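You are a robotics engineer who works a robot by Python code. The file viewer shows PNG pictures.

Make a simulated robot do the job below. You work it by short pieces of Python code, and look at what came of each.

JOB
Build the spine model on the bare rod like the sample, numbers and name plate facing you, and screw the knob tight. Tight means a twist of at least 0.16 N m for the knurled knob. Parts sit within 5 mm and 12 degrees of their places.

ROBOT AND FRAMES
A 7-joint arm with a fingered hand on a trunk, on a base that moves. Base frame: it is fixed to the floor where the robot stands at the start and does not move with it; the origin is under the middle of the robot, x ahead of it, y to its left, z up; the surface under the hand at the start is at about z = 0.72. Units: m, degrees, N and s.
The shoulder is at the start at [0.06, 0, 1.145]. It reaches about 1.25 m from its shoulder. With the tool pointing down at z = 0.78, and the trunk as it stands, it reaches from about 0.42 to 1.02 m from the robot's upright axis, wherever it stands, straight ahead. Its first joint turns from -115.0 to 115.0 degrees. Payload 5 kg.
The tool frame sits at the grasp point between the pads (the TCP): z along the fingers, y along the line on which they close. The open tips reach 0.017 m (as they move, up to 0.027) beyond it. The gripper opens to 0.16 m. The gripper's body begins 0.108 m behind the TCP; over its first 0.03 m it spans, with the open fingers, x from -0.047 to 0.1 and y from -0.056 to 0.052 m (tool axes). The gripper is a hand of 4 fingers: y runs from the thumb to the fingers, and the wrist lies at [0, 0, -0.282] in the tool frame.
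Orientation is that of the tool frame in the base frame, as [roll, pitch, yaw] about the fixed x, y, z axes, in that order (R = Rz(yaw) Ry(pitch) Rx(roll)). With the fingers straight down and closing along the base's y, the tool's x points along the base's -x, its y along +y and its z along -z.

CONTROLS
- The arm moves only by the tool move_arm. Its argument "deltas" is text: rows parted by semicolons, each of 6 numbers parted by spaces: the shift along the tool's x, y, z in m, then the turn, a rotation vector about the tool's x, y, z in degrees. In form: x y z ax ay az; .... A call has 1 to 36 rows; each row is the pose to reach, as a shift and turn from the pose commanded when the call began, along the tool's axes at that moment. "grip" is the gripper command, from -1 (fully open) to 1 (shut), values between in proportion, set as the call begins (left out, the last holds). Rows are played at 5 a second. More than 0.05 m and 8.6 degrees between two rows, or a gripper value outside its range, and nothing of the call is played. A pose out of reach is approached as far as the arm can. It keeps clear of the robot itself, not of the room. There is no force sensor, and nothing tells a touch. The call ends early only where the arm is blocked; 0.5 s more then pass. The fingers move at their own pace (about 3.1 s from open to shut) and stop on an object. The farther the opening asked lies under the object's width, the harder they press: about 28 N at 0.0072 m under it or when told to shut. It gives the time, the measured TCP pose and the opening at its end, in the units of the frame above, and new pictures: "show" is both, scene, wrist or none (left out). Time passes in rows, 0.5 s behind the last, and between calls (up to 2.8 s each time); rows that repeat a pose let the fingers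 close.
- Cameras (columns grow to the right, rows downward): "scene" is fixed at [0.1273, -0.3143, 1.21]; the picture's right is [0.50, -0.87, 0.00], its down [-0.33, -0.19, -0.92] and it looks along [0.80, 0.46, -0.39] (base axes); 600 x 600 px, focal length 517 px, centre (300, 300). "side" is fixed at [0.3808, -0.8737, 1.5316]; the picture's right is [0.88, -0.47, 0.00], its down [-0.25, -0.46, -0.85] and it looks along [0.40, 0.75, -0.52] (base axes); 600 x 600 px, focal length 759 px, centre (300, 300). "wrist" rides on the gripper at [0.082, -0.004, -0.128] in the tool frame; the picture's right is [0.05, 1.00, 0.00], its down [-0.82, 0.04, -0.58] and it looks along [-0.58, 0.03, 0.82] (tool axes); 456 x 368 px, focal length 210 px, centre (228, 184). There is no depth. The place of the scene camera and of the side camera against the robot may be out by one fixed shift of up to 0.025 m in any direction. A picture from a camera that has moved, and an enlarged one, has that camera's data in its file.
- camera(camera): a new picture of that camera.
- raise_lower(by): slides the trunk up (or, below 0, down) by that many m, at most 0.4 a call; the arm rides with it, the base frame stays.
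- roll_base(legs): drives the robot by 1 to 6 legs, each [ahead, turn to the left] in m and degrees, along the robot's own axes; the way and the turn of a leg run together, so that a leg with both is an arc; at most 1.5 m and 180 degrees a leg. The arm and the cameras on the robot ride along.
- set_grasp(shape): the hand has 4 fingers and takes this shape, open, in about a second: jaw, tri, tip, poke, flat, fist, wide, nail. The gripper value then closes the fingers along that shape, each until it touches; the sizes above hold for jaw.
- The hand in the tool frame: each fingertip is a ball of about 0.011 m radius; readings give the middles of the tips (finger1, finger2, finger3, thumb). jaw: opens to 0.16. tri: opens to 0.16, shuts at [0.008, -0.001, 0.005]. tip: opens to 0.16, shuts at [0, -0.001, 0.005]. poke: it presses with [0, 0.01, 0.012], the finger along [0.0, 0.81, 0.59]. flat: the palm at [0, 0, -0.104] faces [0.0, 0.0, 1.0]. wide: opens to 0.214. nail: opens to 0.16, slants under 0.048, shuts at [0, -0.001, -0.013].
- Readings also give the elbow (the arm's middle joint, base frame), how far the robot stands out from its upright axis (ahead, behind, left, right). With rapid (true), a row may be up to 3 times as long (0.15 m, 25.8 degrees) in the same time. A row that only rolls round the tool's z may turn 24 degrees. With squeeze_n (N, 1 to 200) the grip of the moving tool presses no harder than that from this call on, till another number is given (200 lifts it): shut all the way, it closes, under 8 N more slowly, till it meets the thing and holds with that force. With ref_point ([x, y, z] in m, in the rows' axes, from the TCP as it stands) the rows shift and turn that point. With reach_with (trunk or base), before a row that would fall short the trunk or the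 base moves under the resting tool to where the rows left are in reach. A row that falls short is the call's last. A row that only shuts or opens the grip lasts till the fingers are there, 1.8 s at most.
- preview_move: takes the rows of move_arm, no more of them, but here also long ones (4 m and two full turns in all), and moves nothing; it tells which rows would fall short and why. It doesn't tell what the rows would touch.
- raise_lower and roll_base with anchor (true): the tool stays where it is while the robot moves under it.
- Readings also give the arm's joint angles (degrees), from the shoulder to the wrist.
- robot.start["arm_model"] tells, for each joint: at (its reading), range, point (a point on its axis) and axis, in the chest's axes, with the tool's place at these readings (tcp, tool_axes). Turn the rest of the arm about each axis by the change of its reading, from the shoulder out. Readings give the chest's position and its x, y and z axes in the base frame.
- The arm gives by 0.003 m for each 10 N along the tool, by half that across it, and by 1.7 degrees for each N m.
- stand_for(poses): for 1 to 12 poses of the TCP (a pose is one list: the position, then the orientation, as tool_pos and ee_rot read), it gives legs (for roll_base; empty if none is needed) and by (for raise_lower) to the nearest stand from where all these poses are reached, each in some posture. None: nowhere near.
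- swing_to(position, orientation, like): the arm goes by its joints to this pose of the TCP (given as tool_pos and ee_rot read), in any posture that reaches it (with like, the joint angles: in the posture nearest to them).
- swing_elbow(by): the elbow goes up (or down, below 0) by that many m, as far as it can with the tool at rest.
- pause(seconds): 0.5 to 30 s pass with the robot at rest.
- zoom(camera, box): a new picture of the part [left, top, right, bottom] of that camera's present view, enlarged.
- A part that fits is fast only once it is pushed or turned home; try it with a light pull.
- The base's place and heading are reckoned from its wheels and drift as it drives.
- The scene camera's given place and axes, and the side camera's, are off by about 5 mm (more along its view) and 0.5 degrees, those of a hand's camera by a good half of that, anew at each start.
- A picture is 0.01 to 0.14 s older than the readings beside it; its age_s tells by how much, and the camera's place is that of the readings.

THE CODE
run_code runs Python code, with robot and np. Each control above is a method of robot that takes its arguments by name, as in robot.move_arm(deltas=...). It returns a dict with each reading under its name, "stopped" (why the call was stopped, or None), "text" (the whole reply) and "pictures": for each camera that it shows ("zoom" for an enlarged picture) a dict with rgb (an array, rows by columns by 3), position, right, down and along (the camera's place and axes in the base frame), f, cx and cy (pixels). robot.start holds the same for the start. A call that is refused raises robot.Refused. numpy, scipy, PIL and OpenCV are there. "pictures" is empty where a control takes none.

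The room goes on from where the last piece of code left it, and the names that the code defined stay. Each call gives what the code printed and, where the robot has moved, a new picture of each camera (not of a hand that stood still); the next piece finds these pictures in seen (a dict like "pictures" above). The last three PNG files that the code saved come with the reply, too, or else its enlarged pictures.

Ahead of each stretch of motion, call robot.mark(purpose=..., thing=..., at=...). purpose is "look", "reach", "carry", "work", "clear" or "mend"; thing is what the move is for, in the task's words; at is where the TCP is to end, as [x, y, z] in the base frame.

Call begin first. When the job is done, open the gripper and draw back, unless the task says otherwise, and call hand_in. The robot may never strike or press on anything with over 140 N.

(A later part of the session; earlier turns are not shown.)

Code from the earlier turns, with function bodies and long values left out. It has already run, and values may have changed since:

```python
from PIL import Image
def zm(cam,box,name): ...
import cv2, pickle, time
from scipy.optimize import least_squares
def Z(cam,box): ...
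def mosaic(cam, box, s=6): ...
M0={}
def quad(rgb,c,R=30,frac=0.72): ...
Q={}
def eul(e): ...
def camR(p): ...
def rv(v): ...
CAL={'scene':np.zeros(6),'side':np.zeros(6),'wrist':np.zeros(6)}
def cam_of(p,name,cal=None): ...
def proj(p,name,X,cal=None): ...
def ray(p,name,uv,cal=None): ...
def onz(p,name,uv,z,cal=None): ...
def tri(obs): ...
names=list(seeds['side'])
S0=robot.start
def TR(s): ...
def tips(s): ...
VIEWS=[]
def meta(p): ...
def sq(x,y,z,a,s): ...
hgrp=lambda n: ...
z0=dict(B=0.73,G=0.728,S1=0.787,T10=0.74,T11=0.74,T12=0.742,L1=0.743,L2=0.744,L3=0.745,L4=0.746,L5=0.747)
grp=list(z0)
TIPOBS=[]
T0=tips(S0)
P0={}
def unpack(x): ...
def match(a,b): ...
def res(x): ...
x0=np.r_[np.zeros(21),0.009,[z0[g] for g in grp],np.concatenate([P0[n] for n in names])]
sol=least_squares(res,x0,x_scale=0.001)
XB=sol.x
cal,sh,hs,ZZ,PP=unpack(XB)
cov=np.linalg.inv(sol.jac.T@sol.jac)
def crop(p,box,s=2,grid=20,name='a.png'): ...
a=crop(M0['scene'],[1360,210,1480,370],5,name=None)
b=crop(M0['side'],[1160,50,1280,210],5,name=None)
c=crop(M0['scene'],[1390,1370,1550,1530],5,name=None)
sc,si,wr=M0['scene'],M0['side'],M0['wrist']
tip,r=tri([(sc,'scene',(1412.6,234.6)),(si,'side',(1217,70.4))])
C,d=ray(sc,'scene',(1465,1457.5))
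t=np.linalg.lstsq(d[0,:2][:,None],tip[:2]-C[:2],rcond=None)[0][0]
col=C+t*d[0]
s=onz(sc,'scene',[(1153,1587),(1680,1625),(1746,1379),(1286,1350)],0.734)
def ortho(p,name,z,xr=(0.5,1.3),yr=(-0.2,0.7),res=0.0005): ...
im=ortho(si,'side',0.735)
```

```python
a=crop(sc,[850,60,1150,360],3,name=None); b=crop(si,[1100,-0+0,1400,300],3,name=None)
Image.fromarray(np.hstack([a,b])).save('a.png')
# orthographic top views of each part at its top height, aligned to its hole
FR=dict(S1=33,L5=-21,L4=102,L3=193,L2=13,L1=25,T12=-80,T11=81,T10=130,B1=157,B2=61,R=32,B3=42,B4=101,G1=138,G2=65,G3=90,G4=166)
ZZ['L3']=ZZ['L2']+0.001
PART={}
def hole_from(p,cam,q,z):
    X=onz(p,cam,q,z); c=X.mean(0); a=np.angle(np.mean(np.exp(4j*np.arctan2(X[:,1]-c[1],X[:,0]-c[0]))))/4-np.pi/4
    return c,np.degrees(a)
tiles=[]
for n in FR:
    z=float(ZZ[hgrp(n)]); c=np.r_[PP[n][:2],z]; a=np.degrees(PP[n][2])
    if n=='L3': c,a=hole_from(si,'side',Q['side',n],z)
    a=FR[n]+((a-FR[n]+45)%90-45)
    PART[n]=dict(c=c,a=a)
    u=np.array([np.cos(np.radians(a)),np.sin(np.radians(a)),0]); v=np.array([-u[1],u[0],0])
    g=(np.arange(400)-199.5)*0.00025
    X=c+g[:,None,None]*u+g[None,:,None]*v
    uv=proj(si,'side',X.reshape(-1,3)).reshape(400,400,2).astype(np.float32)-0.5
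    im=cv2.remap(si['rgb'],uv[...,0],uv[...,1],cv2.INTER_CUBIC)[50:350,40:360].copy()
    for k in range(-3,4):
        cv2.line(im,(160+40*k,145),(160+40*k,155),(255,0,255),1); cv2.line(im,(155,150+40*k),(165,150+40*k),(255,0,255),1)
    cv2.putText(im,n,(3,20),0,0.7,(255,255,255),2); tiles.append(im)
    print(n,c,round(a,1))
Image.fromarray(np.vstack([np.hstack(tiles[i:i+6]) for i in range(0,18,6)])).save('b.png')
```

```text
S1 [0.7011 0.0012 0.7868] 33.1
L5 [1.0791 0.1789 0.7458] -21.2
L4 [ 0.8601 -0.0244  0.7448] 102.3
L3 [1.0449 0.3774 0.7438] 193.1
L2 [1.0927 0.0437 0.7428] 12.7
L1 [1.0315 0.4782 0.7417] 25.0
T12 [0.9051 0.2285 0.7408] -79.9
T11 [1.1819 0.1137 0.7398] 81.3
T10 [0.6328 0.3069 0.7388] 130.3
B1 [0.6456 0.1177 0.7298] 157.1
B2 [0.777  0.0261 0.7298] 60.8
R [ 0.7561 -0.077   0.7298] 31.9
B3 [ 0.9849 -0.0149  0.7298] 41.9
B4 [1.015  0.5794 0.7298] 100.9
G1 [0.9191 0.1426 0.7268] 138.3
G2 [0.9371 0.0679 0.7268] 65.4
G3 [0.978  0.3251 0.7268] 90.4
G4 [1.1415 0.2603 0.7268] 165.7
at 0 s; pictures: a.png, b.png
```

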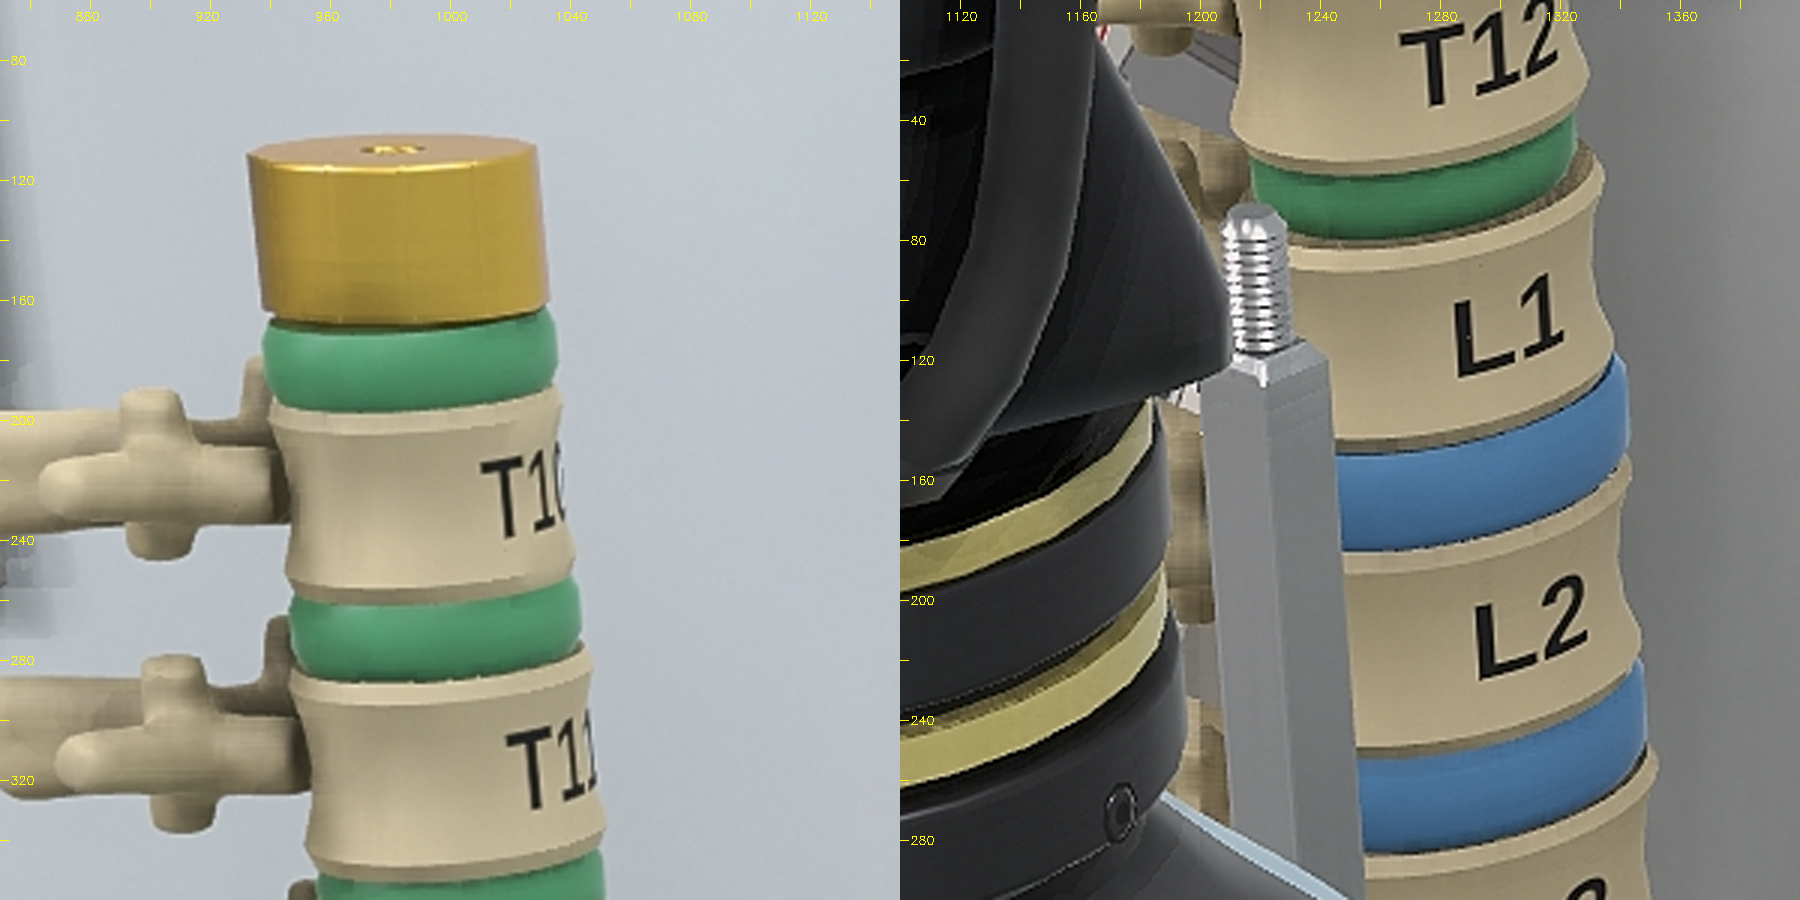

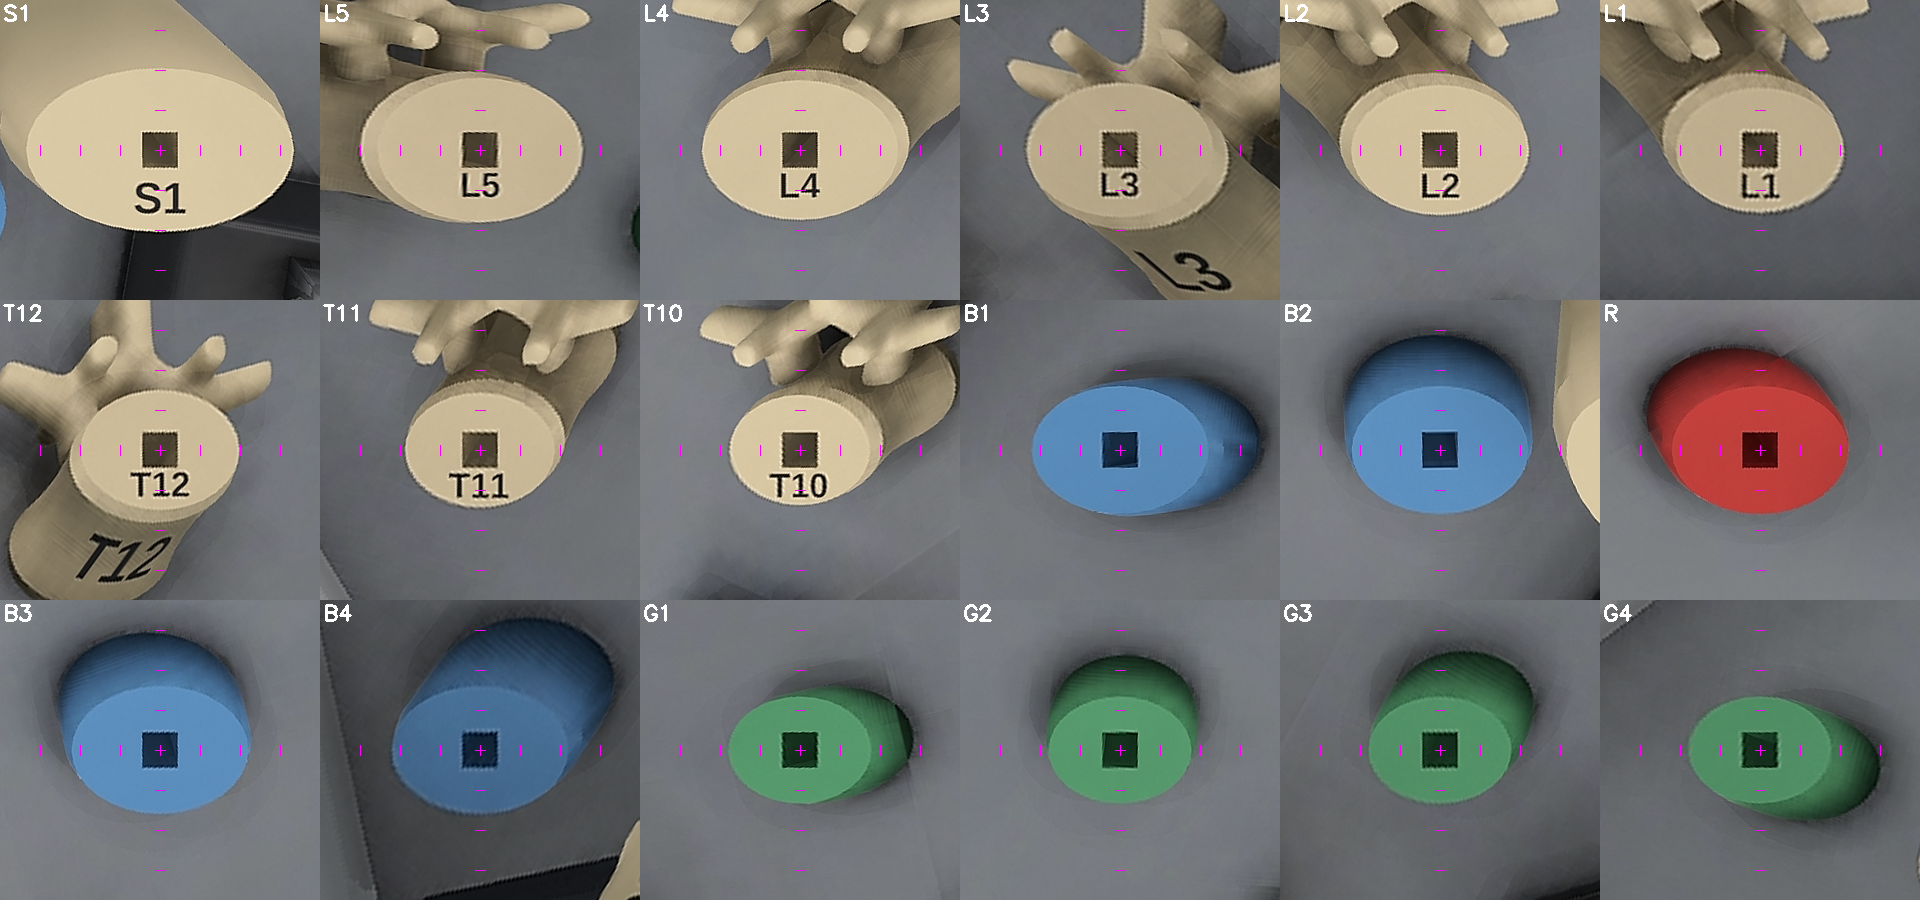

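```python
print('sample S1 dot',tri([(sc,'scene',(300+798,900+140)),(si,'side',(300+1014,400+248))]))
print('sample T12 label',tri([(sc,'scene',(1019+18,360)),(si,'side',(1287,22))]))
for z in (1.103,1.105): print('knob top',onz(sc,'scene',(981,110),z))
print('sample collar',onz(sc,'scene',(300+778,900+238),0.7447))
print('sample base',onz(sc,'scene',[(300+503,900+320),(300+875,900+365),(300+1035,900+192),(300+700,900+158)],0.7385))
print('sign',tri([(sc,'scene',(300+590,900+390)),(si,'side',(300+618,400+470))]),tri([(sc,'scene',(300+606,900+528)),(si,'side',(300+636,400+603))]))
print('sign far', onz(sc,'scene',(300+768,900+232),0.775))
print('table back',onz(si,'side',[(300+1178,400+52),(300+2440,400+528)],0.7188),onz(sc,'scene',[(300+900,900+68),(300+2100,900+122)],0.7188))
print('table front',onz(si,'side',[(300+0,400+908),(300+900,400+1470)],0.7188))
a=crop(sc,[320,1480,660,1720],3,name=None); b=crop(si,[360,930,700,1170],3,name=None)
Image.fromarray(np.hstack([a,b])).save('a.png')
w1=Z('side',[440,230,600,390]); Image.fromarray(w1['rgb']).save('b.png')
w2=Z('scene',[90,230,210,350]); Image.fromarray(w2['rgb']).save('c.png')
```

```text
sample S1 dot (array([0.8718, 0.4013, 0.7899]), [np.float64(5.2520521012691844e-05), np.float64(5.252052101268597e-05)])
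sample T12 label (array([0.8724, 0.3972, 1.0229]), [np.float64(0.006993800200180095), np.float64(0.006993800200180143)])
knob top [[0.8906 0.4333 1.103 ]]
knob top [[0.8778 0.4209 1.105 ]]
sample collar [[0.8776 0.4208 0.7447]]
sample base [[0.7881 0.4666 0.7385]
 [0.8272 0.3331 0.7385]
 [0.968  0.3744 0.7385]
 [0.9277 0.5065 0.7385]]
sign (array([0.7104, 0.3419, 0.7806]), [np.float64(0.0006498324306671068), np.float64(0.0006498324306670322)]) (array([0.7112, 0.3427, 0.7306]), [np.float64(0.00045457199049389385), np.float64(0.0004545719904939113)])
sign far [[0.8317 0.3806 0.775 ]]
table back [[1.0398 0.6396 0.7188]
 [1.2637 0.1158 0.7188]] [[1.0773 0.5337 0.7188]
 [1.2851 0.0629 0.7188]]
table front [[ 0.4957  0.2924  0.7188]
 [ 0.644  -0.052   0.7188]]
at 0 s; pictures: b.png, c.png
```

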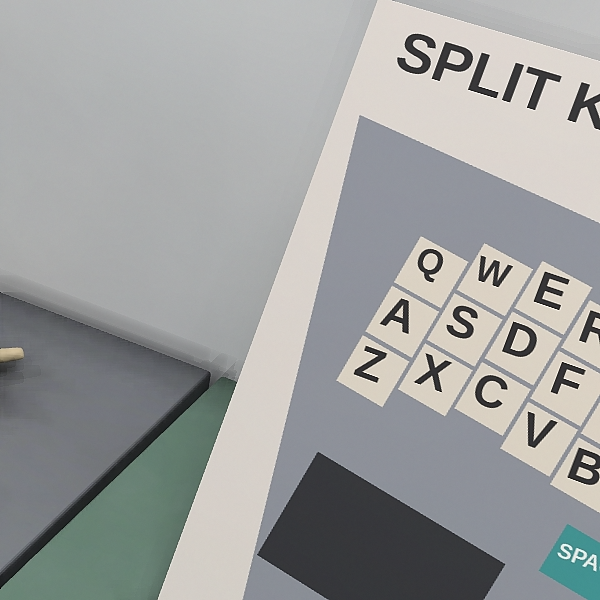

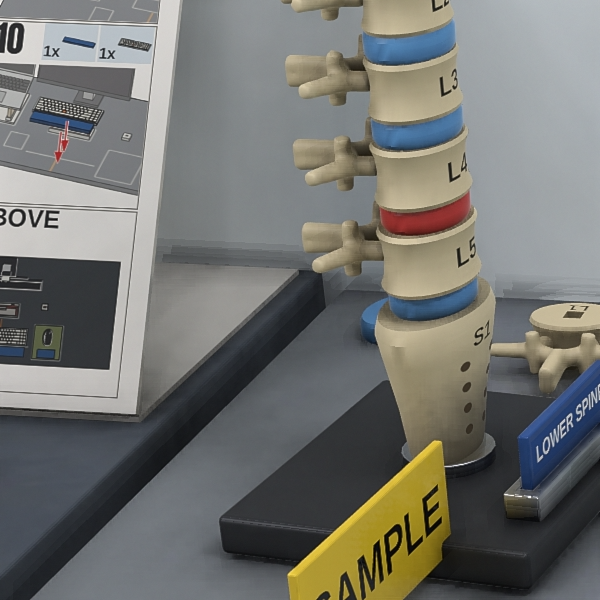

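```python
AM=S0['arm_model']; A0=np.array(AM['at']); AP=np.array(AM['point']); AX=np.array(AM['axis']); AX/=np.linalg.norm(AX,axis=1)[:,None]
RNG=np.array(AM['range']); TCP0=np.array(AM['tcp']); TA0=np.array(AM['tool_axes']).T
def _rod(a,t):
    K=np.array([[0,-a[2],a[1]],[a[2],0,-a[0]],[-a[1],a[0],0]]); return np.eye(3)+np.sin(t)*K+(1-np.cos(t))*K@K
def fk(q,chest=(0,0,1.1443),head=0.0):
    R=_rod([0,0,1],np.radians(head)); t=np.array(chest,float); P=[];A=[]
    for i in range(7):
        P.append(R@AP[i]+t); A.append(R@AX[i])
        Ri=_rod(AX[i],np.radians(q[i]-A0[i])); t=t+R@(AP[i]-Ri@AP[i]); R=R@Ri
    return R@TCP0+t,R@TA0,np.array(P),np.array(A)
p,R,P,A=fk(S0['joint angles'],S0['chest position']); print(p,R,P)
print(np.linalg.norm(P[3]-P[1]),np.linalg.norm(P[5]-P[3]),np.linalg.norm(P[4]-P[3]),np.linalg.norm(P[5]-P[4]))
w=Z('side',[0,0,330,330]); im=w['rgb'].copy()
for X,r_ in [(P[5],0.06),(P[6],0.04),(P[5]*0.75+P[3]*0.25,0.05),(P[5]*0.5+P[3]*0.5,0.05),(P[4],0.05)]:
    uv=proj(w,'side',X)[0]; cv2.circle(im,tuple(uv.astype(int)),int(w['f']*r_/np.linalg.norm(X-cam_of(w,'side')[0])),(255,0,255),1)
w2=Z('scene',[220,0,460,240]); im2=w2['rgb'].copy()
for X,r_ in [(P[5],0.06),(P[6],0.04)]:
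    uv=proj(w2,'scene',X)[0]; cv2.circle(im2,tuple(uv.astype(int)),int(w2['f']*r_/np.linalg.norm(X-cam_of(w2,'scene')[0])),(255,0,255),1)
Image.fromarray(np.hstack([im,im2])).save('a.png')
print(robot.stand_for(poses=[[1.18,0.114,0.74,180,0,180],[1.03,0.478,0.74,180,0,205],[1.015,0.579,0.74,180,0,191],[0.766,0.169,1.15,180,0,203]])['text'])
print(robot.preview_move(deltas='0 0.05 0.1 0 0 0; -0.1 0.05 0.1 0 20 0'))
```

```text
[ 0.6333 -0.0834  0.9942] [[-1.     -0.0012  0.0001]
 [-0.0012  1.      0.0005]
 [-0.0001  0.0005 -1.    ]] [[ 0.0605 -0.0003  1.0444]
 [ 0.0605 -0.0003  1.1444]
 [ 0.1159 -0.0309  1.2801]
 [ 0.2851 -0.1033  1.5803]
 [ 0.4176 -0.1028  1.5025]
 [ 0.6333 -0.0835  1.276 ]
 [ 0.6333 -0.0836  1.206 ]]
0.5010350297028602 0.46281264900949143 0.15363843920061146 0.3133578465588505
legs: [[0.375, 0.0]]
by: 0.0
{'stopped': None, 'text': 'every row is in reach\nfingertips at the last pose, as now bent (base frame): [[0.702, 0.057, 0.899], [0.73, 0.057, 0.889], [0.759, 0.057, 0.879], [0.731, -0.125, 0.892]]', 'every row is in reach': '', 'fingertips at the last pose, as now bent (base frame)': [[0.702, 0.057, 0.899], [0.73, 0.057, 0.889], [0.759, 0.057, 0.879], [0.731, -0.125, 0.892]], 'pictures': {}}
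at 0 s; pictures: scene, wrist, side, a.png
```

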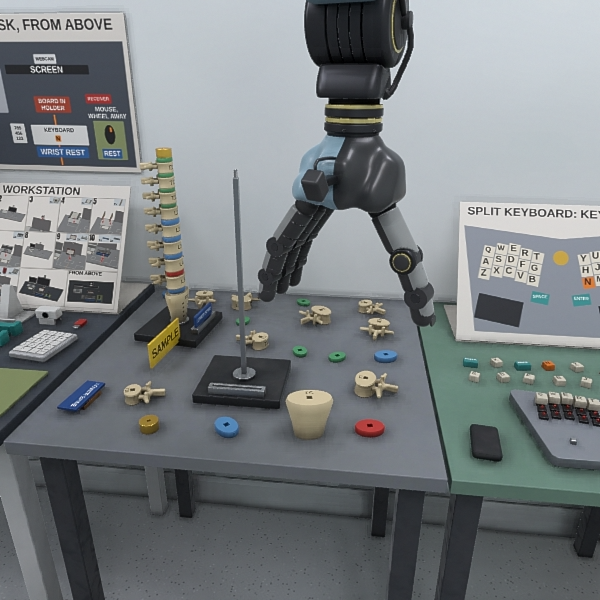

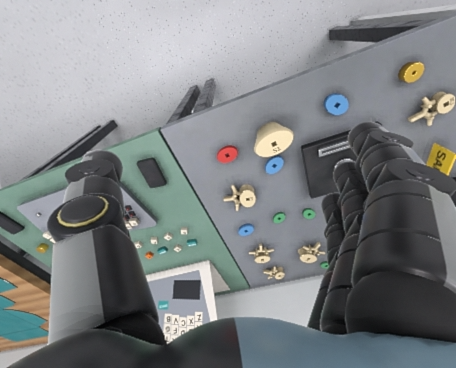

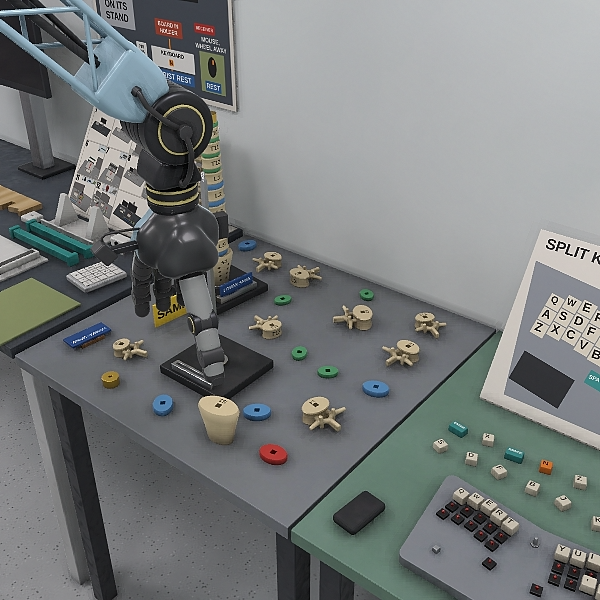

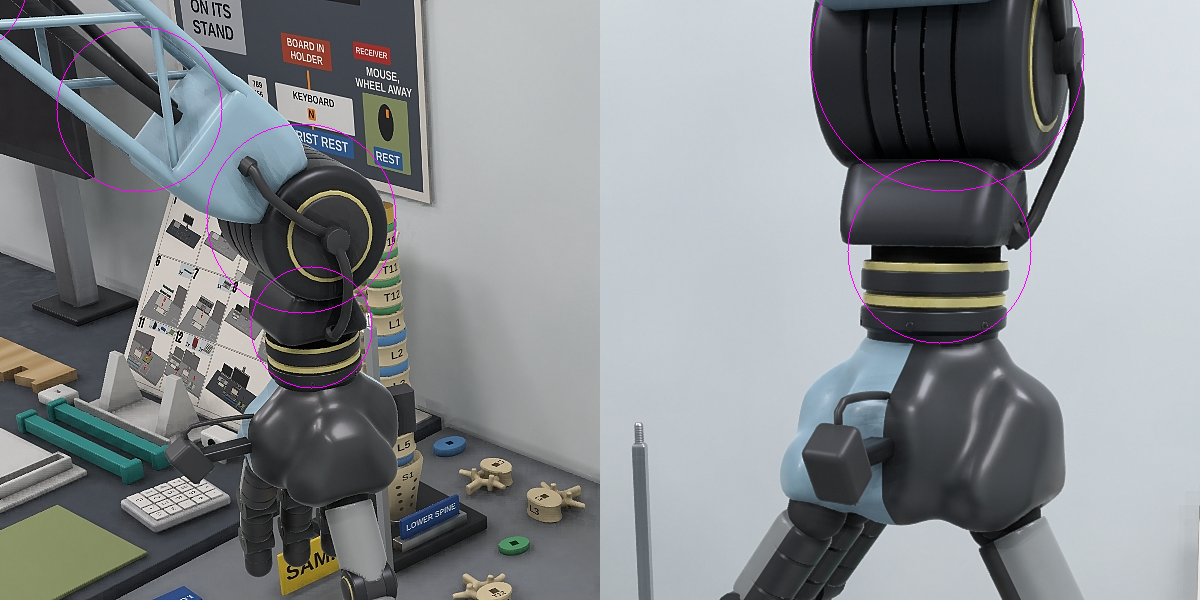

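```python
import os; print(os.cpu_count())
def dirv(a): return np.array([np.cos(np.radians(a)),np.sin(np.radians(a)),0.0])
UA=23.07; U=dirv(UA); V=dirv(UA+90); EZ=np.array([0,0,1.0])
ROD=np.array([0.7659,0.1693,1.101]); SAM=np.array([0.8776,0.4208,1.105]); ZT=0.7188
def toolR(lam,th):
    # lam: azimuth of the tool's +x side (camera side, lean side), th: lean from vertical
    d=dirv(lam); t=np.radians(th)
    z=-np.cos(t)*EZ-np.sin(t)*d; x=np.cos(t)*d-np.sin(t)*EZ
    return np.stack([x,np.cross(z,x),z],1)
def hand_spheres(half=0.04):
    S=[]
    for x in (-0.025,0.025):
        for y in (-0.032,0.03):
            for z in (-0.125,-0.15): S.append((x,y,z,0.026))
    S+=[(0,0,-0.18,0.04),(0,0,-0.215,0.045),(0,0,-0.282,0.067),(0.088,-0.004,-0.136,0.024),(0.06,0,-0.14,0.02)]
    for t in (0.25,0.5,0.75):
        S.append((0,0.035+(half+0.011-0.035)*t+0.015*np.sin(np.pi*t),-0.105+0.111*t,0.016)); S.append((0,-0.035-(half+0.011-0.035)*t-0.015*np.sin(np.pi*t),-0.105+0.111*t,0.018))
    for x in (-0.03,0.03):
        for t in (0.33,0.66,1): S.append((x,0.035+0.089*t,-0.105+0.09*t,0.015))
    return np.array(S)
HS=hand_spheres()
def segd(X,a,b):
    d=b-a; t=np.clip((X-a)@d/(d@d),0,1); return np.linalg.norm(X-a-t[:,None]*d,axis=1)
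def column(c,face,ztop,zproc):
    f=dirv(face); s=dirv(face+90); b=np.r_[c[:2],0]
    L=[(b+EZ*0.74,b+EZ*(ztop-0.012),0.026)]
    if zproc>0.82:
        for o,r in [(-f*0.05,0.016),(-f*0.027+s*0.03,0.014),(-f*0.027-s*0.03,0.014)]: L.append((b+o+EZ*0.82,b+o+EZ*(zproc-0.008),r))
    return L
def obstacles(ztop=0.75,rod=True):
    O=[('sample',)+c for c in column(SAM,286.4,1.105,1.08)]
    if rod:
        O.append(('rod',np.r_[ROD[:2],0.74],ROD.copy(),0.006))
        if ztop>0.76: O+=[('stack',)+c for c in column(ROD,203.07,ztop,ztop)]
    O.append(('sign',np.array([0.711,0.342,0.765]),np.array([0.826,0.377,0.765]),0.016))
    return O
def clearance(X,r,O):
    best=(np.min(1.212-X@U-r),'wall')
    for nm,a,b,rr in O:
        d=np.min(segd(X,a,b)-r-rr)
        if d<best[0]: best=(d,nm)
    return best
def arm_spheres(P):
    ts=np.linspace(0.12,1,10); X=P[5]+(P[3]-P[5])*ts[:,None]; r=0.052+0.025*ts
    X2=P[3]+(P[1]-P[3])*np.array([0.25,0.5])[:,None]
    return np.vstack([X,X2]),np.r_[r,0.08,0.08]
def elbow_for(sh,w,sw):
    d=w-sh; L=np.linalg.norm(d); a,b=0.501,0.4628
    if L>0.955: return None
    x=(a*a-b*b+L*L)/(2*L); h=np.sqrt(a*a-x*x); d=d/L; up=EZ-d*d[2]; up/=np.linalg.norm(up); s=np.cross(up,d)
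    return sh+d*x+h*(up*np.cos(np.radians(sw))+s*np.sin(np.radians(sw)))
ORDER=['S1','B2','L5','R','L4','B1','L3','B3','L2','B4','L1','G1','T12','G2','T11','G3','T10','G4']
HT=dict(S1=.068,L5=.027,L4=.026,L3=.025,L2=.024,L1=.023,T12=.022,T11=.021,T10=.020,R=.011,**{'B%d'%i:.011 for i in range(1,5)},**{'G%d'%i:.008 for i in range(1,5)})
ZB={}; z=0.7447
for n in ORDER: ZB[n]=z; z+=HT[n]
def evalpose(p,R,base,head,cz,O,sw=0):
    sh=np.r_[base+0.06*dirv(head)[:2],cz]; w=p-0.282*R[:,2]; e=elbow_for(sh,w,sw)
    if e is None: return (-1,'reach')
    P=np.zeros((7,3)); P[1]=sh;P[3]=e;P[5]=w
    X,r=arm_spheres(P); return clearance(X,r,O)
cases=[('L5',158.8,30),('L3',193.1,20),('L3',193.1,30),('L2',192.7,30),('B4',190.9,8),('L1',205,5),('T11',261.3,0),('G4',255.7,0),('G4',255.7,20),('G3',180.4,0),('T12',280,0),('G1',228,0)]
for n,lam,th in cases:
    p=PART[n]['c']-[0,0,0.008]; R=toolR(lam,th); print(n,lam,th,clearance(p+HS[:,:3]@R.T,HS[:,3],obstacles(ZB[n])))
for bu in (0.20,0.24):
  for bv in (-0.4,-0.3,-0.2,-0.1,0,0.1,0.2):
    base=(bu*U+bv*V)[:2]; out=[]
    for n,lam,th in cases:
        p=PART[n]['c']-[0,0,0.008]; R=toolR(lam,th)
        b=max((evalpose(p,R,base,UA,cz,obstacles(ZB[n]))[0],cz) for cz in np.arange(1.0,1.63,0.05))
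        out.append('%4d/%.2f'%(b[0]*1000,b[1]))
    print(bu,'%5.2f'%bv,' '.join(out))
```

```text
2
L5 158.8 30 (np.float64(0.03428607050271272), 'wall')
L3 193.1 20 (np.float64(0.005167244032666728), 'sample')
L3 193.1 30 (np.float64(-0.01192337843771767), 'sample')
L2 192.7 30 (np.float64(0.13237856376734486), 'stack')
B4 190.9 8 (np.float64(-0.017012579627226784), 'wall')
L1 205 5 (np.float64(0.01167077656239975), 'sample')
T11 261.3 0 (np.float64(0.012813763432122833), 'wall')
G4 255.7 0 (np.float64(-0.007249371845375718), 'wall')
G4 255.7 20 (np.float64(0.000483924067893788), 'wall')
G3 180.4 0 (np.float64(0.028800063046403323), 'sample')
T12 280 0 (np.float64(-0.017285319580085216), 'stack')
G1 228 0 (np.float64(0.01263322149505958), 'stack')
0.2 -0.40   48/1.40   25/1.20   22/1.40  159/1.40 -1000/1.60 -1000/1.60   75/1.00   53/1.15  105/1.40   43/1.35   35/1.45   54/1.45
0.2 -0.30   51/1.40   20/1.10   19/1.10  156/1.40 -1000/1.60  -25/1.00   75/1.00   52/1.20  101/1.30   57/1.30   37/1.45   55/1.45
0.2 -0.20   53/1.40   16/1.00   17/1.00  150/1.40  -62/1.20  -39/1.25   75/1.00   46/1.25   84/1.30   53/1.15   39/1.45   54/1.45
0.2 -0.10   51/1.40   10/1.00   12/1.00  134/1.40  -46/1.25  -46/1.30   72/1.20   27/1.25   61/1.30   46/1.10   39/1.45   51/1.45
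0.2  0.00   45/1.40    5/1.05    7/1.00  112/1.40  -31/1.25  -50/1.30   -7/1.15    0/1.20   26/1.25   37/1.00   38/1.45   40/1.45
0.2  0.10   37/1.35   -1/1.00    3/1.00   79/1.35  -18/1.30  -53/1.30 -1000/1.60  -41/1.10  -30/1.20   27/1.10   35/1.45   25/1.40
0.2  0.20   30/1.35  -10/1.00   -1/1.00   39/1.30   -7/1.30  -54/1.30 -1000/1.60 -1000/1.60 -1000/1.60   17/1.00   31/1.40    1/1.40
0.24 -0.40   63/1.40   26/1.10   22/1.15  160/1.45 -1000/1.60  -10/1.10   72/1.00   53/1.00  105/1.05   62/1.30   39/1.45   58/1.45
0.24 -0.30   68/1.40   21/1.05   19/1.05  159/1.45  -70/1.00  -24/1.30   72/1.00   51/1.05  102/1.50   58/1.15   42/1.45   58/1.45
0.24 -0.20   70/1.40   16/1.00   16/1.00  156/1.45  -48/1.25  -30/1.30   72/1.00   50/1.10  100/1.45   53/1.10   43/1.45   58/1.45
0.24 -0.10   69/1.40   10/1.00   11/1.00  144/1.40  -29/1.30  -32/1.35   71/1.05   49/1.40   92/1.30   46/1.05   43/1.45   55/1.45
0.24  0.00   63/1.40    5/1.00    6/1.00  123/1.40  -15/1.30  -33/1.35   56/1.25   49/1.20   62/1.30   38/1.40   42/1.45   51/1.45
0.24  0.10   54/1.40   -3/1.00    1/1.00   91/1.35   -5/1.35  -35/1.35  -57/1.10   25/1.20   19/1.25   28/1.40   39/1.45   37/1.40
0.24  0.20   44/1.35  -11/1.40   -2/1.00   49/1.30    3/1.35  -38/1.35 -1000/1.60  -10/1.10  -44/1.15   16/1.35   36/1.45   17/1.40
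at 0 s; pictures: none, as the robot has not moved
```

```python
w1=Z('scene',[60,90,180,210]); w2=Z('side',[150,20,270,140]); 
Image.fromarray(np.hstack([w1['rgb'],w2['rgb']])).save('a.png')
w3=Z('scene',[0,400,200,600]); w4=Z('side',[0,340,260,600]); w5=Z('scene',[340,420,520,600]); w6=Z('side',[230,460,370,600])
Image.fromarray(np.vstack([np.hstack([w3['rgb'],w4['rgb']]),np.hstack([w5['rgb'],w6['rgb']])])).save('b.png')
w7=Z('scene',[0,170,160,330]); w8=Z('side',[30,90,190,250])
Image.fromarray(np.hstack([w7['rgb'],w8['rgb']])).save('c.png')
```

```text
at 0 s; pictures: a.png, b.png, c.png
```

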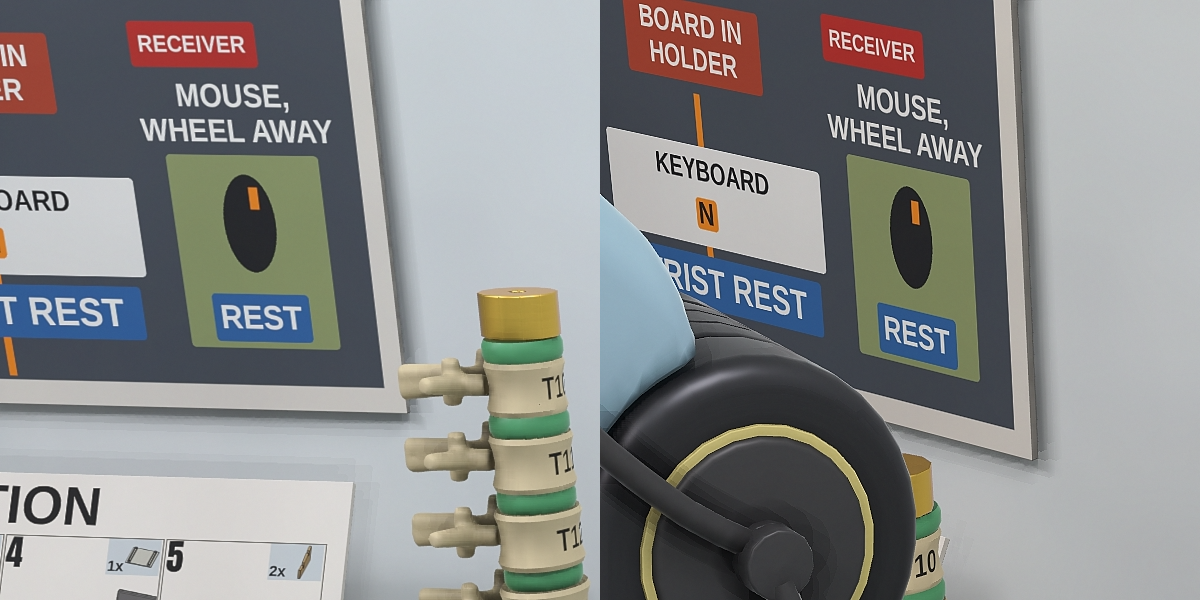

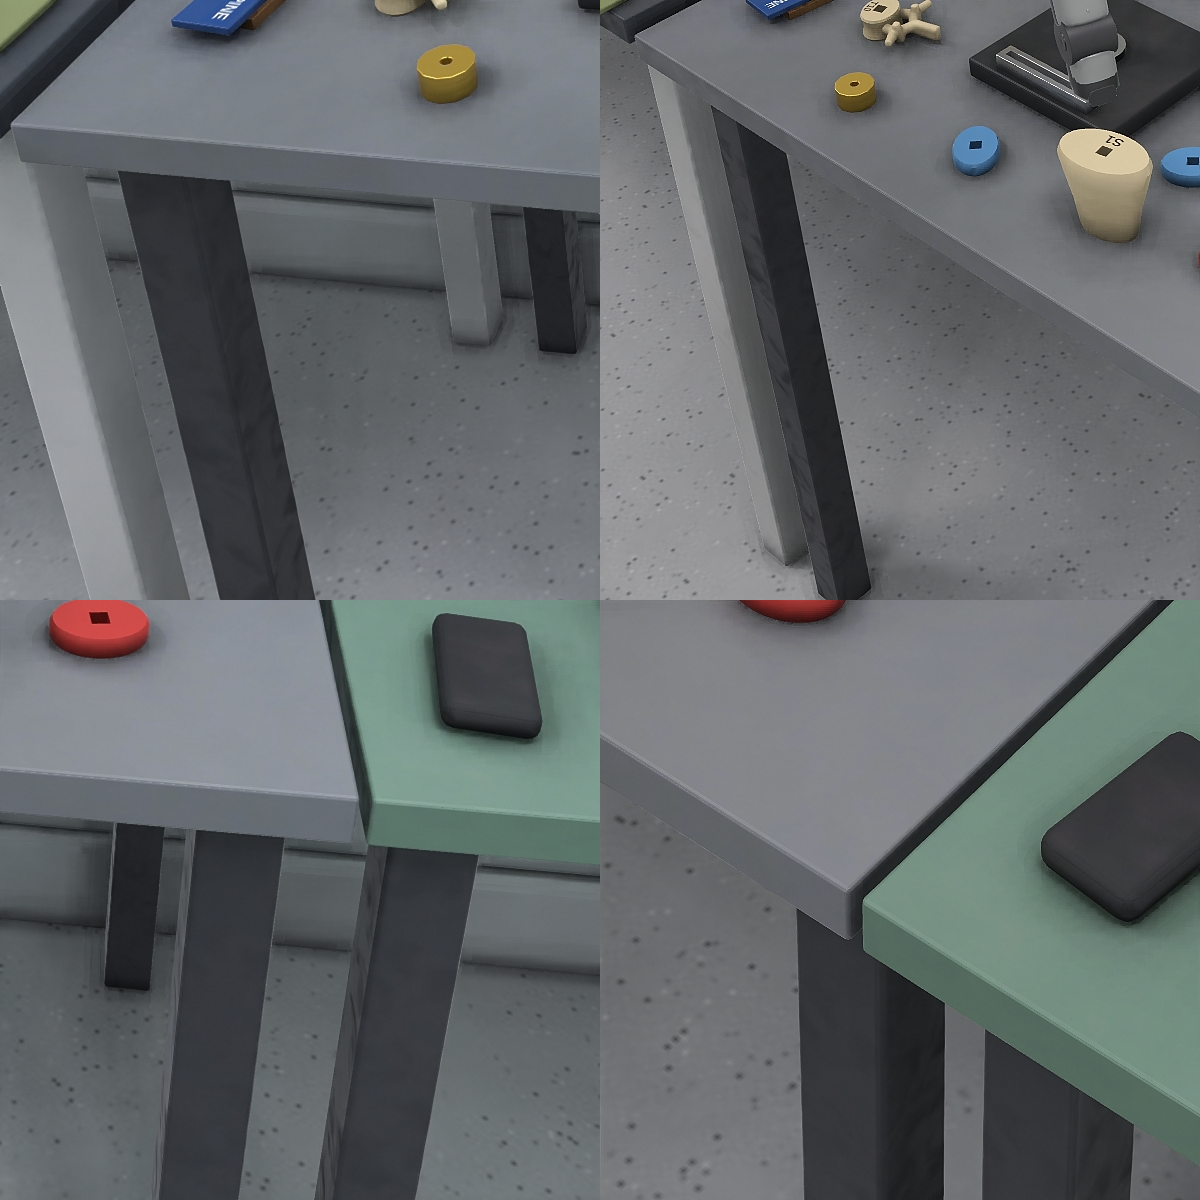

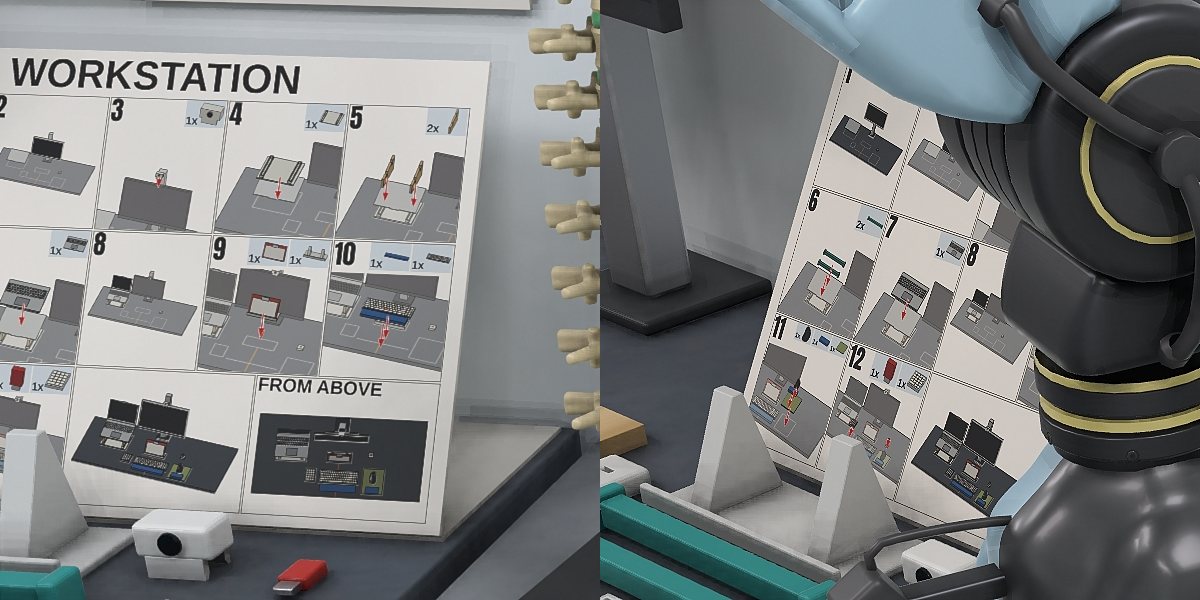

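```python
def uv_(X): X=np.atleast_2d(X); return np.stack([X@U,X@V,X[:,2]],1)
X,r=tri([(w1,'scene',(383,388)),(w2,'side',(414,429))]); print('poster',uv_(X),r)
X,r=tri([(w1,'scene',(340,350)),(w2,'side',(379,382))]); print('poster',uv_(X),r)
X,r=tri([(w1,'scene',(407,413)),(w2,'side',(432,459))]); print('poster corner',uv_(X),r)
X,r=tri([(w1,'scene',(353,483)),(w2,'side',(350,537))]); print('board top corner',uv_(X),r)
X,r=tri([(w7,'scene',(99,243)),(w8,'side',(370,255))]); print('board 8',uv_(X),r)
print('board bottom',uv_(onz(w7,'scene',(440,535),0.745)))
print('leg feet', uv_(onz(w4,'side',[(215,592),(268,590),(190,565),(160,545)],0.0)))
print('table corner',uv_(onz(w3,'scene',(14,127),ZT)),uv_(onz(w5,'scene',(358,200),ZT)))
print('back legs',uv_(onz(w3,'scene',[(540,350),(575,353)],0)),uv_(onz(w5,'scene',[(106,386),(149,389)],0)))
# right legs
for nm,a,b in [('leg R front-right edge',(w5,'scene',(283,240)),(w6,'side',(275,400)))]:
    C1,d1=ray(*a);C2,d2=ray(*b); t=np.linalg.solve(np.stack([d1[0,:2],-d2[0,:2]],1),(C2-C1)[:2]); print(nm,uv_(C1+t[0]*d1[0]))
p0=S0['pictures']
X,r=tri([(p0['scene'],'scene',(460,202)),(p0['side'],'side',(541,230))]); print('right board top',uv_(X),r)
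X,r=tri([(p0['scene'],'scene',(456,341)),(p0['side'],'side',(480,398))]); print('right board bottom',uv_(X),r)
for n in PART: print(n,uv_(PART[n]['c'])[0],round(PART[n]['a']-UA,1))
```

```text
poster [[1.2085 0.2063 1.0304]] [np.float64(8.15064052116294e-05), np.float64(8.150640521181805e-05)]
poster [[1.2074 0.2252 1.0481]] [np.float64(0.00015291730903379852), np.float64(0.00015291730903380422)]
poster corner [[1.2077 0.1953 1.0191]] [np.float64(0.00023979156633206056), np.float64(0.0002397915663322951)]
board top corner [[1.1657 0.2074 0.9925]] [np.float64(0.00015279769251318572), np.float64(0.00015279769251328815)]
board 8 [[1.0934 0.4472 0.8859]] [np.float64(0.0001064928905894846), np.float64(0.00010649289058923926)]
board bottom [[0.9894 0.1933 0.745 ]]
leg feet [[0.6107 0.1681 0.    ]
 [0.6464 0.1274 0.    ]
 [0.6153 0.2152 0.    ]
 [0.6112 0.2605 0.    ]]
table corner [[0.5694 0.181  0.7188]] [[ 0.57   -0.4731  0.7188]]
back legs [[1.1334 0.1633 0.    ]
 [1.134  0.1269 0.    ]] [[ 1.1325 -0.4169  0.    ]
 [ 1.1339 -0.4543  0.    ]]
leg R front-right edge [[ 0.6102 -0.4527  0.6576]]
right board top [[ 1.1426 -0.55    0.9834]] [np.float64(0.0005082565822948022), np.float64(0.0005082565822948155)]
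right board bottom [[ 0.9955 -0.55    0.7201]] [np.float64(0.0001867701525859327), np.float64(0.00018677015258578066)]
S1 [ 0.6455 -0.2736  0.7868] 10.0
L5 [ 1.0629 -0.2583  0.7458] -44.3
L4 [ 0.7818 -0.3595  0.7448] 79.3
L3 [ 1.1092 -0.0622  0.7438] 170.1
L2 [ 1.0225 -0.388   0.7428] -10.3
L1 [1.1364 0.0358 0.7417] 2.0
T12 [ 0.9222 -0.1445  0.7408] -103.0
T11 [ 1.1319 -0.3585  0.7398] 58.2
T10 [0.7024 0.0344 0.7388] 107.2
B1 [ 0.6401 -0.1447  0.7298] 134.0
B2 [ 0.7251 -0.2804  0.7298] 37.7
R [ 0.6655 -0.3671  0.7298] 8.8
B3 [ 0.9003 -0.3996  0.7298] 18.8
B4 [1.1609 0.1353 0.7298] 77.8
G1 [ 0.9015 -0.2289  0.7268] 115.3
G2 [ 0.8887 -0.3047  0.7268] 42.3
G3 [ 1.0272 -0.0841  0.7268] 67.3
G4 [ 1.1522 -0.2078  0.7268] 142.7
at 0 s; pictures: none, as the robot has not moved
```

```python
def W(u,v,z): return u*U+v*V+z*EZ
def clearance(X,r,O,detail=False):
    u=X@U; v=X@V; z=X[:,2]
    D={'wall':np.min(1.209-u-r)}
    for nm,a,b,rr in O: D[nm]=min(D.get(nm,9),np.min(segd(X,a,b)-r-rr))
    # left board: slanted sheet v>=0.195
    a=np.array([0.985,0.745]); b=np.array([1.168,0.995]); d=b-a; Y=np.stack([u,z],1); t=np.clip((Y-a)@d/(d@d),0,1); dd=np.linalg.norm(Y-a-t[:,None]*d,axis=1)
    D['lboard']=np.min(np.hypot(dd,np.clip(0.2-v,0,None))-r)
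    D['rboard']=np.min(np.hypot(dd,np.clip(v+0.55,0,None))-r)
    D['ltable']=np.min(np.hypot(np.clip(z-0.75,0,None),np.clip(0.186-v,0,None))-r)
    if detail: return {k:round(float(x),3) for k,x in D.items()}
    k=min(D,key=D.get); return (round(float(D[k]),4),k)
for n,lam,th in [('B4',190.9,8),('B4',190.9,14),('L1',205,5),('L1',205,0),('G4',255.7,20)]:
    p=PART[n]['c']-[0,0,0.0]; R=toolR(lam,th); print(n,lam,th,clearance(p+HS[:,:3]@R.T,HS[:,3],obstacles(ZB[n]),True))
cases=[('B4',205,12),('L1',205,3),('L3',193.1,12),('T11',261.3,0),('G4',255.7,15),('L5',158.8,30)]
for bu in (0.24,0.28):
  for bv in (-0.4,-0.3,-0.2,-0.1,0,0.1,0.2,0.3):
    base=(bu*U+bv*V)[:2]; out=[]
    for n,lam,th in cases:
        p=PART[n]['c']-[0,0,0.004]; R=toolR(lam,th); O=obstacles(ZB[n])
        b=max((evalpose(p,R,base,UA,cz,O,sw)[0]-1e-5*abs(sw),cz,sw) for cz in np.arange(1.1,1.63,0.1) for sw in range(-60,61,15))
        out.append('%4d/%.2f/%3d'%(max(b[0]*1000,-99),b[1],b[2]))
    print(bu,'%5.2f'%bv,' '.join(out))
```

```text
B4 190.9 8 {'wall': -0.02, 'sample': 0.059, 'rod': 0.381, 'stack': 0.334, 'sign': 0.176, 'lboard': 0.005, 'rboard': 0.621, 'ltable': -0.015}
B4 190.9 14 {'wall': -0.018, 'sample': 0.041, 'rod': 0.364, 'stack': 0.319, 'sign': 0.165, 'lboard': 0.008, 'rboard': 0.622, 'ltable': -0.015}
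L1 205 5 {'wall': 0.03, 'sample': 0.012, 'rod': 0.287, 'stack': 0.237, 'sign': 0.126, 'lboard': 0.082, 'rboard': 0.518, 'ltable': 0.012}
L1 205 0 {'wall': 0.006, 'sample': 0.019, 'rod': 0.297, 'stack': 0.246, 'sign': 0.14, 'lboard': 0.082, 'rboard': 0.519, 'ltable': 0.011}
G4 255.7 20 {'wall': -0.003, 'sample': 0.143, 'rod': 0.242, 'stack': 0.2, 'sign': 0.18, 'lboard': 0.305, 'rboard': 0.205, 'ltable': 0.285}
0.24 -0.40  -99/1.60/  0   18/1.10/-60   64/1.10/-60   67/1.10/ 30   88/1.10/  0  114/1.20/-60
0.24 -0.30  -54/1.10/-60   24/1.10/-60   62/1.10/-60   69/1.10/-60   89/1.50/-60  107/1.20/-60
0.24 -0.20  -31/1.10/ 60   21/1.10/-60   58/1.10/-60   72/1.10/-60   91/1.10/-60   94/1.20/-60
0.24 -0.10   -7/1.10/ 60   13/1.10/-60   52/1.20/-60   74/1.10/-60   94/1.10/-60   75/1.20/-60
0.24  0.00    9/1.10/ 60   -1/1.20/-60   42/1.20/-45   75/1.10/-60   68/1.30/-15   72/1.40/ 30
0.24  0.10   22/1.10/ 60  -16/1.10/-60   35/1.20/-45  -11/1.10/-60   30/1.20/ 60   67/1.40/ 15
0.24  0.20   33/1.10/ 60  -26/1.30/ 15   26/1.20/-45  -99/1.60/  0   12/1.10/ 60   62/1.30/ 15
0.24  0.30   42/1.10/ 60  -22/1.10/ 60   16/1.20/-60  -99/1.60/  0  -99/1.60/  0   59/1.20/ 15
0.28 -0.40  -48/1.10/-60   33/1.10/-60   67/1.10/-60   64/1.10/ 30   86/1.10/ 15  122/1.20/-60
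0.28 -0.30  -38/1.10/-60   34/1.10/-60   65/1.10/-60   66/1.10/-60   85/1.10/-60  115/1.20/-60
0.28 -0.20  -23/1.10/ 60   30/1.10/-60   61/1.10/-60   70/1.10/-60   89/1.10/-60  104/1.20/-60
0.28 -0.10    0/1.10/ 60   23/1.10/-60   56/1.10/-60   72/1.10/-60   92/1.10/-60   88/1.40/ 15
0.28  0.00   15/1.10/ 60   11/1.10/-60   48/1.30/-60   74/1.10/-60   88/1.30/-45   88/1.40/ 15
0.28  0.10   29/1.10/ 60   -5/1.10/-60   38/1.40/-60   42/1.10/-60   65/1.30/ 15   83/1.40/ 15
0.28  0.20   41/1.10/ 60  -12/1.40/ 15   30/1.20/-45  -99/1.60/  0   38/1.20/ 30   76/1.40/ 15
0.28  0.30   46/1.10/ 60   -8/1.10/ 60   18/1.30/-60  -99/1.60/  0  -99/1.60/  0   66/1.40/ 15
at 0 s; pictures: none, as the robot has not moved
```

```python
robot.mark(purpose='reach',thing='sacrum S1',at=[0.701,0.001,0.775])
LOG=[]
def show(s):
    print('t',s['time'],'pos',s['tool_pos'],'rot',s['ee_rot'],'open',s['opening'],'stopped',s['stopped']); print(' q',s['joint angles'],'elbow',s['elbow'],'chest',s['chest position'],'base',s['robot x, y, heading']); print(' tips',s['fingertips'])
S=robot.set_grasp(shape='tip'); LOG.append(S); show(S)
a=Z('scene',[220,130,460,370]); b=Z('side',[80,190,280,390])
Image.fromarray(np.hstack([a['rgb'],b['rgb']])).save('a.png')
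```

```text
t 0.9 pos [0.6333, -0.0837, 0.9955] rot [179.9, 0.0, -180.0] open 0.1599 stopped None
 q [29.0, 25.0, 25.1, 114.4, -14.9, 43.8, -85.0] elbow [0.2851, -0.1024, 1.5823] chest [0.0006, -0.0003, 1.1443] base [-0.0004, -0.0001, -0.1]
 tips [[0.0297, 0.1238, -0.0136], [0.0003, 0.0892, 0.0077], [-0.0293, 0.1243, -0.0141], [0.0004, -0.0926, 0.0047]]
at 1 s; pictures: scene, wrist, side, a.png
```

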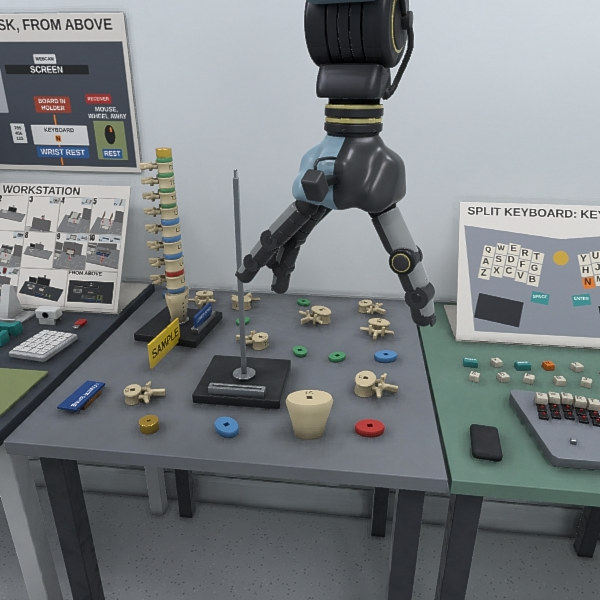

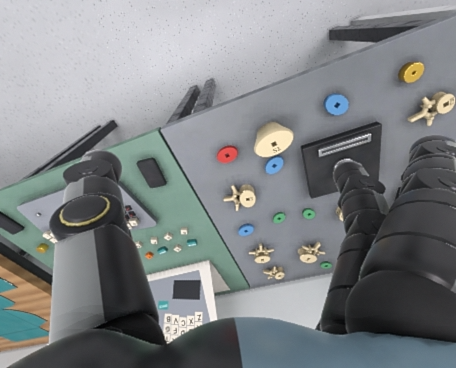

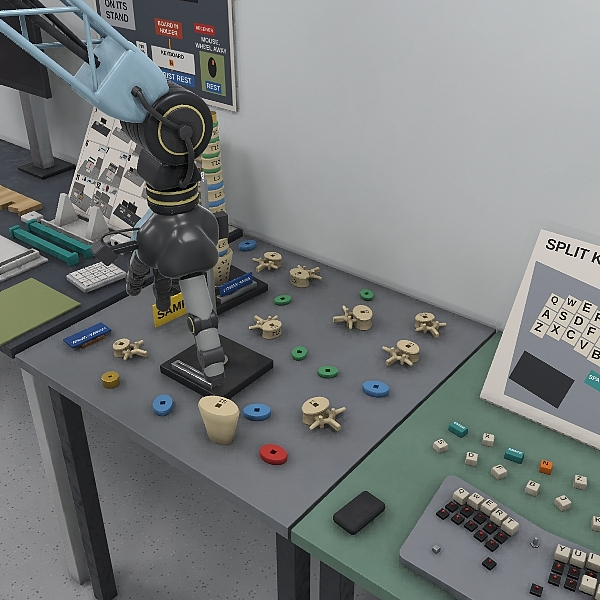

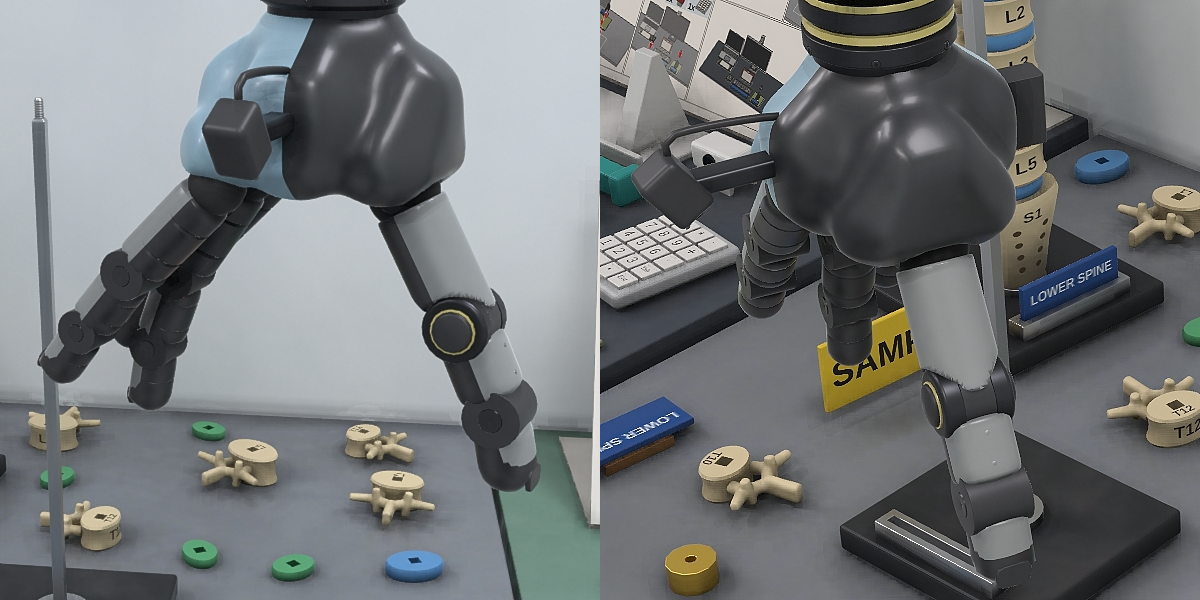

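```python
b=Z('side',[170,180,260,270]); im=b['rgb'].copy()
p,R=TR(S)
for x in (-0.03,-0.05,-0.07,-0.09):
    for z in (-0.108,-0.138,-0.168):
        uv=proj(b,'side',p+R@[x,0,z])[0]; cv2.circle(im,tuple(uv.astype(int)),3,(255,0,255),-1)
Image.fromarray(im).save('a.png')
```

```text
at 1 s; pictures: a.png
```

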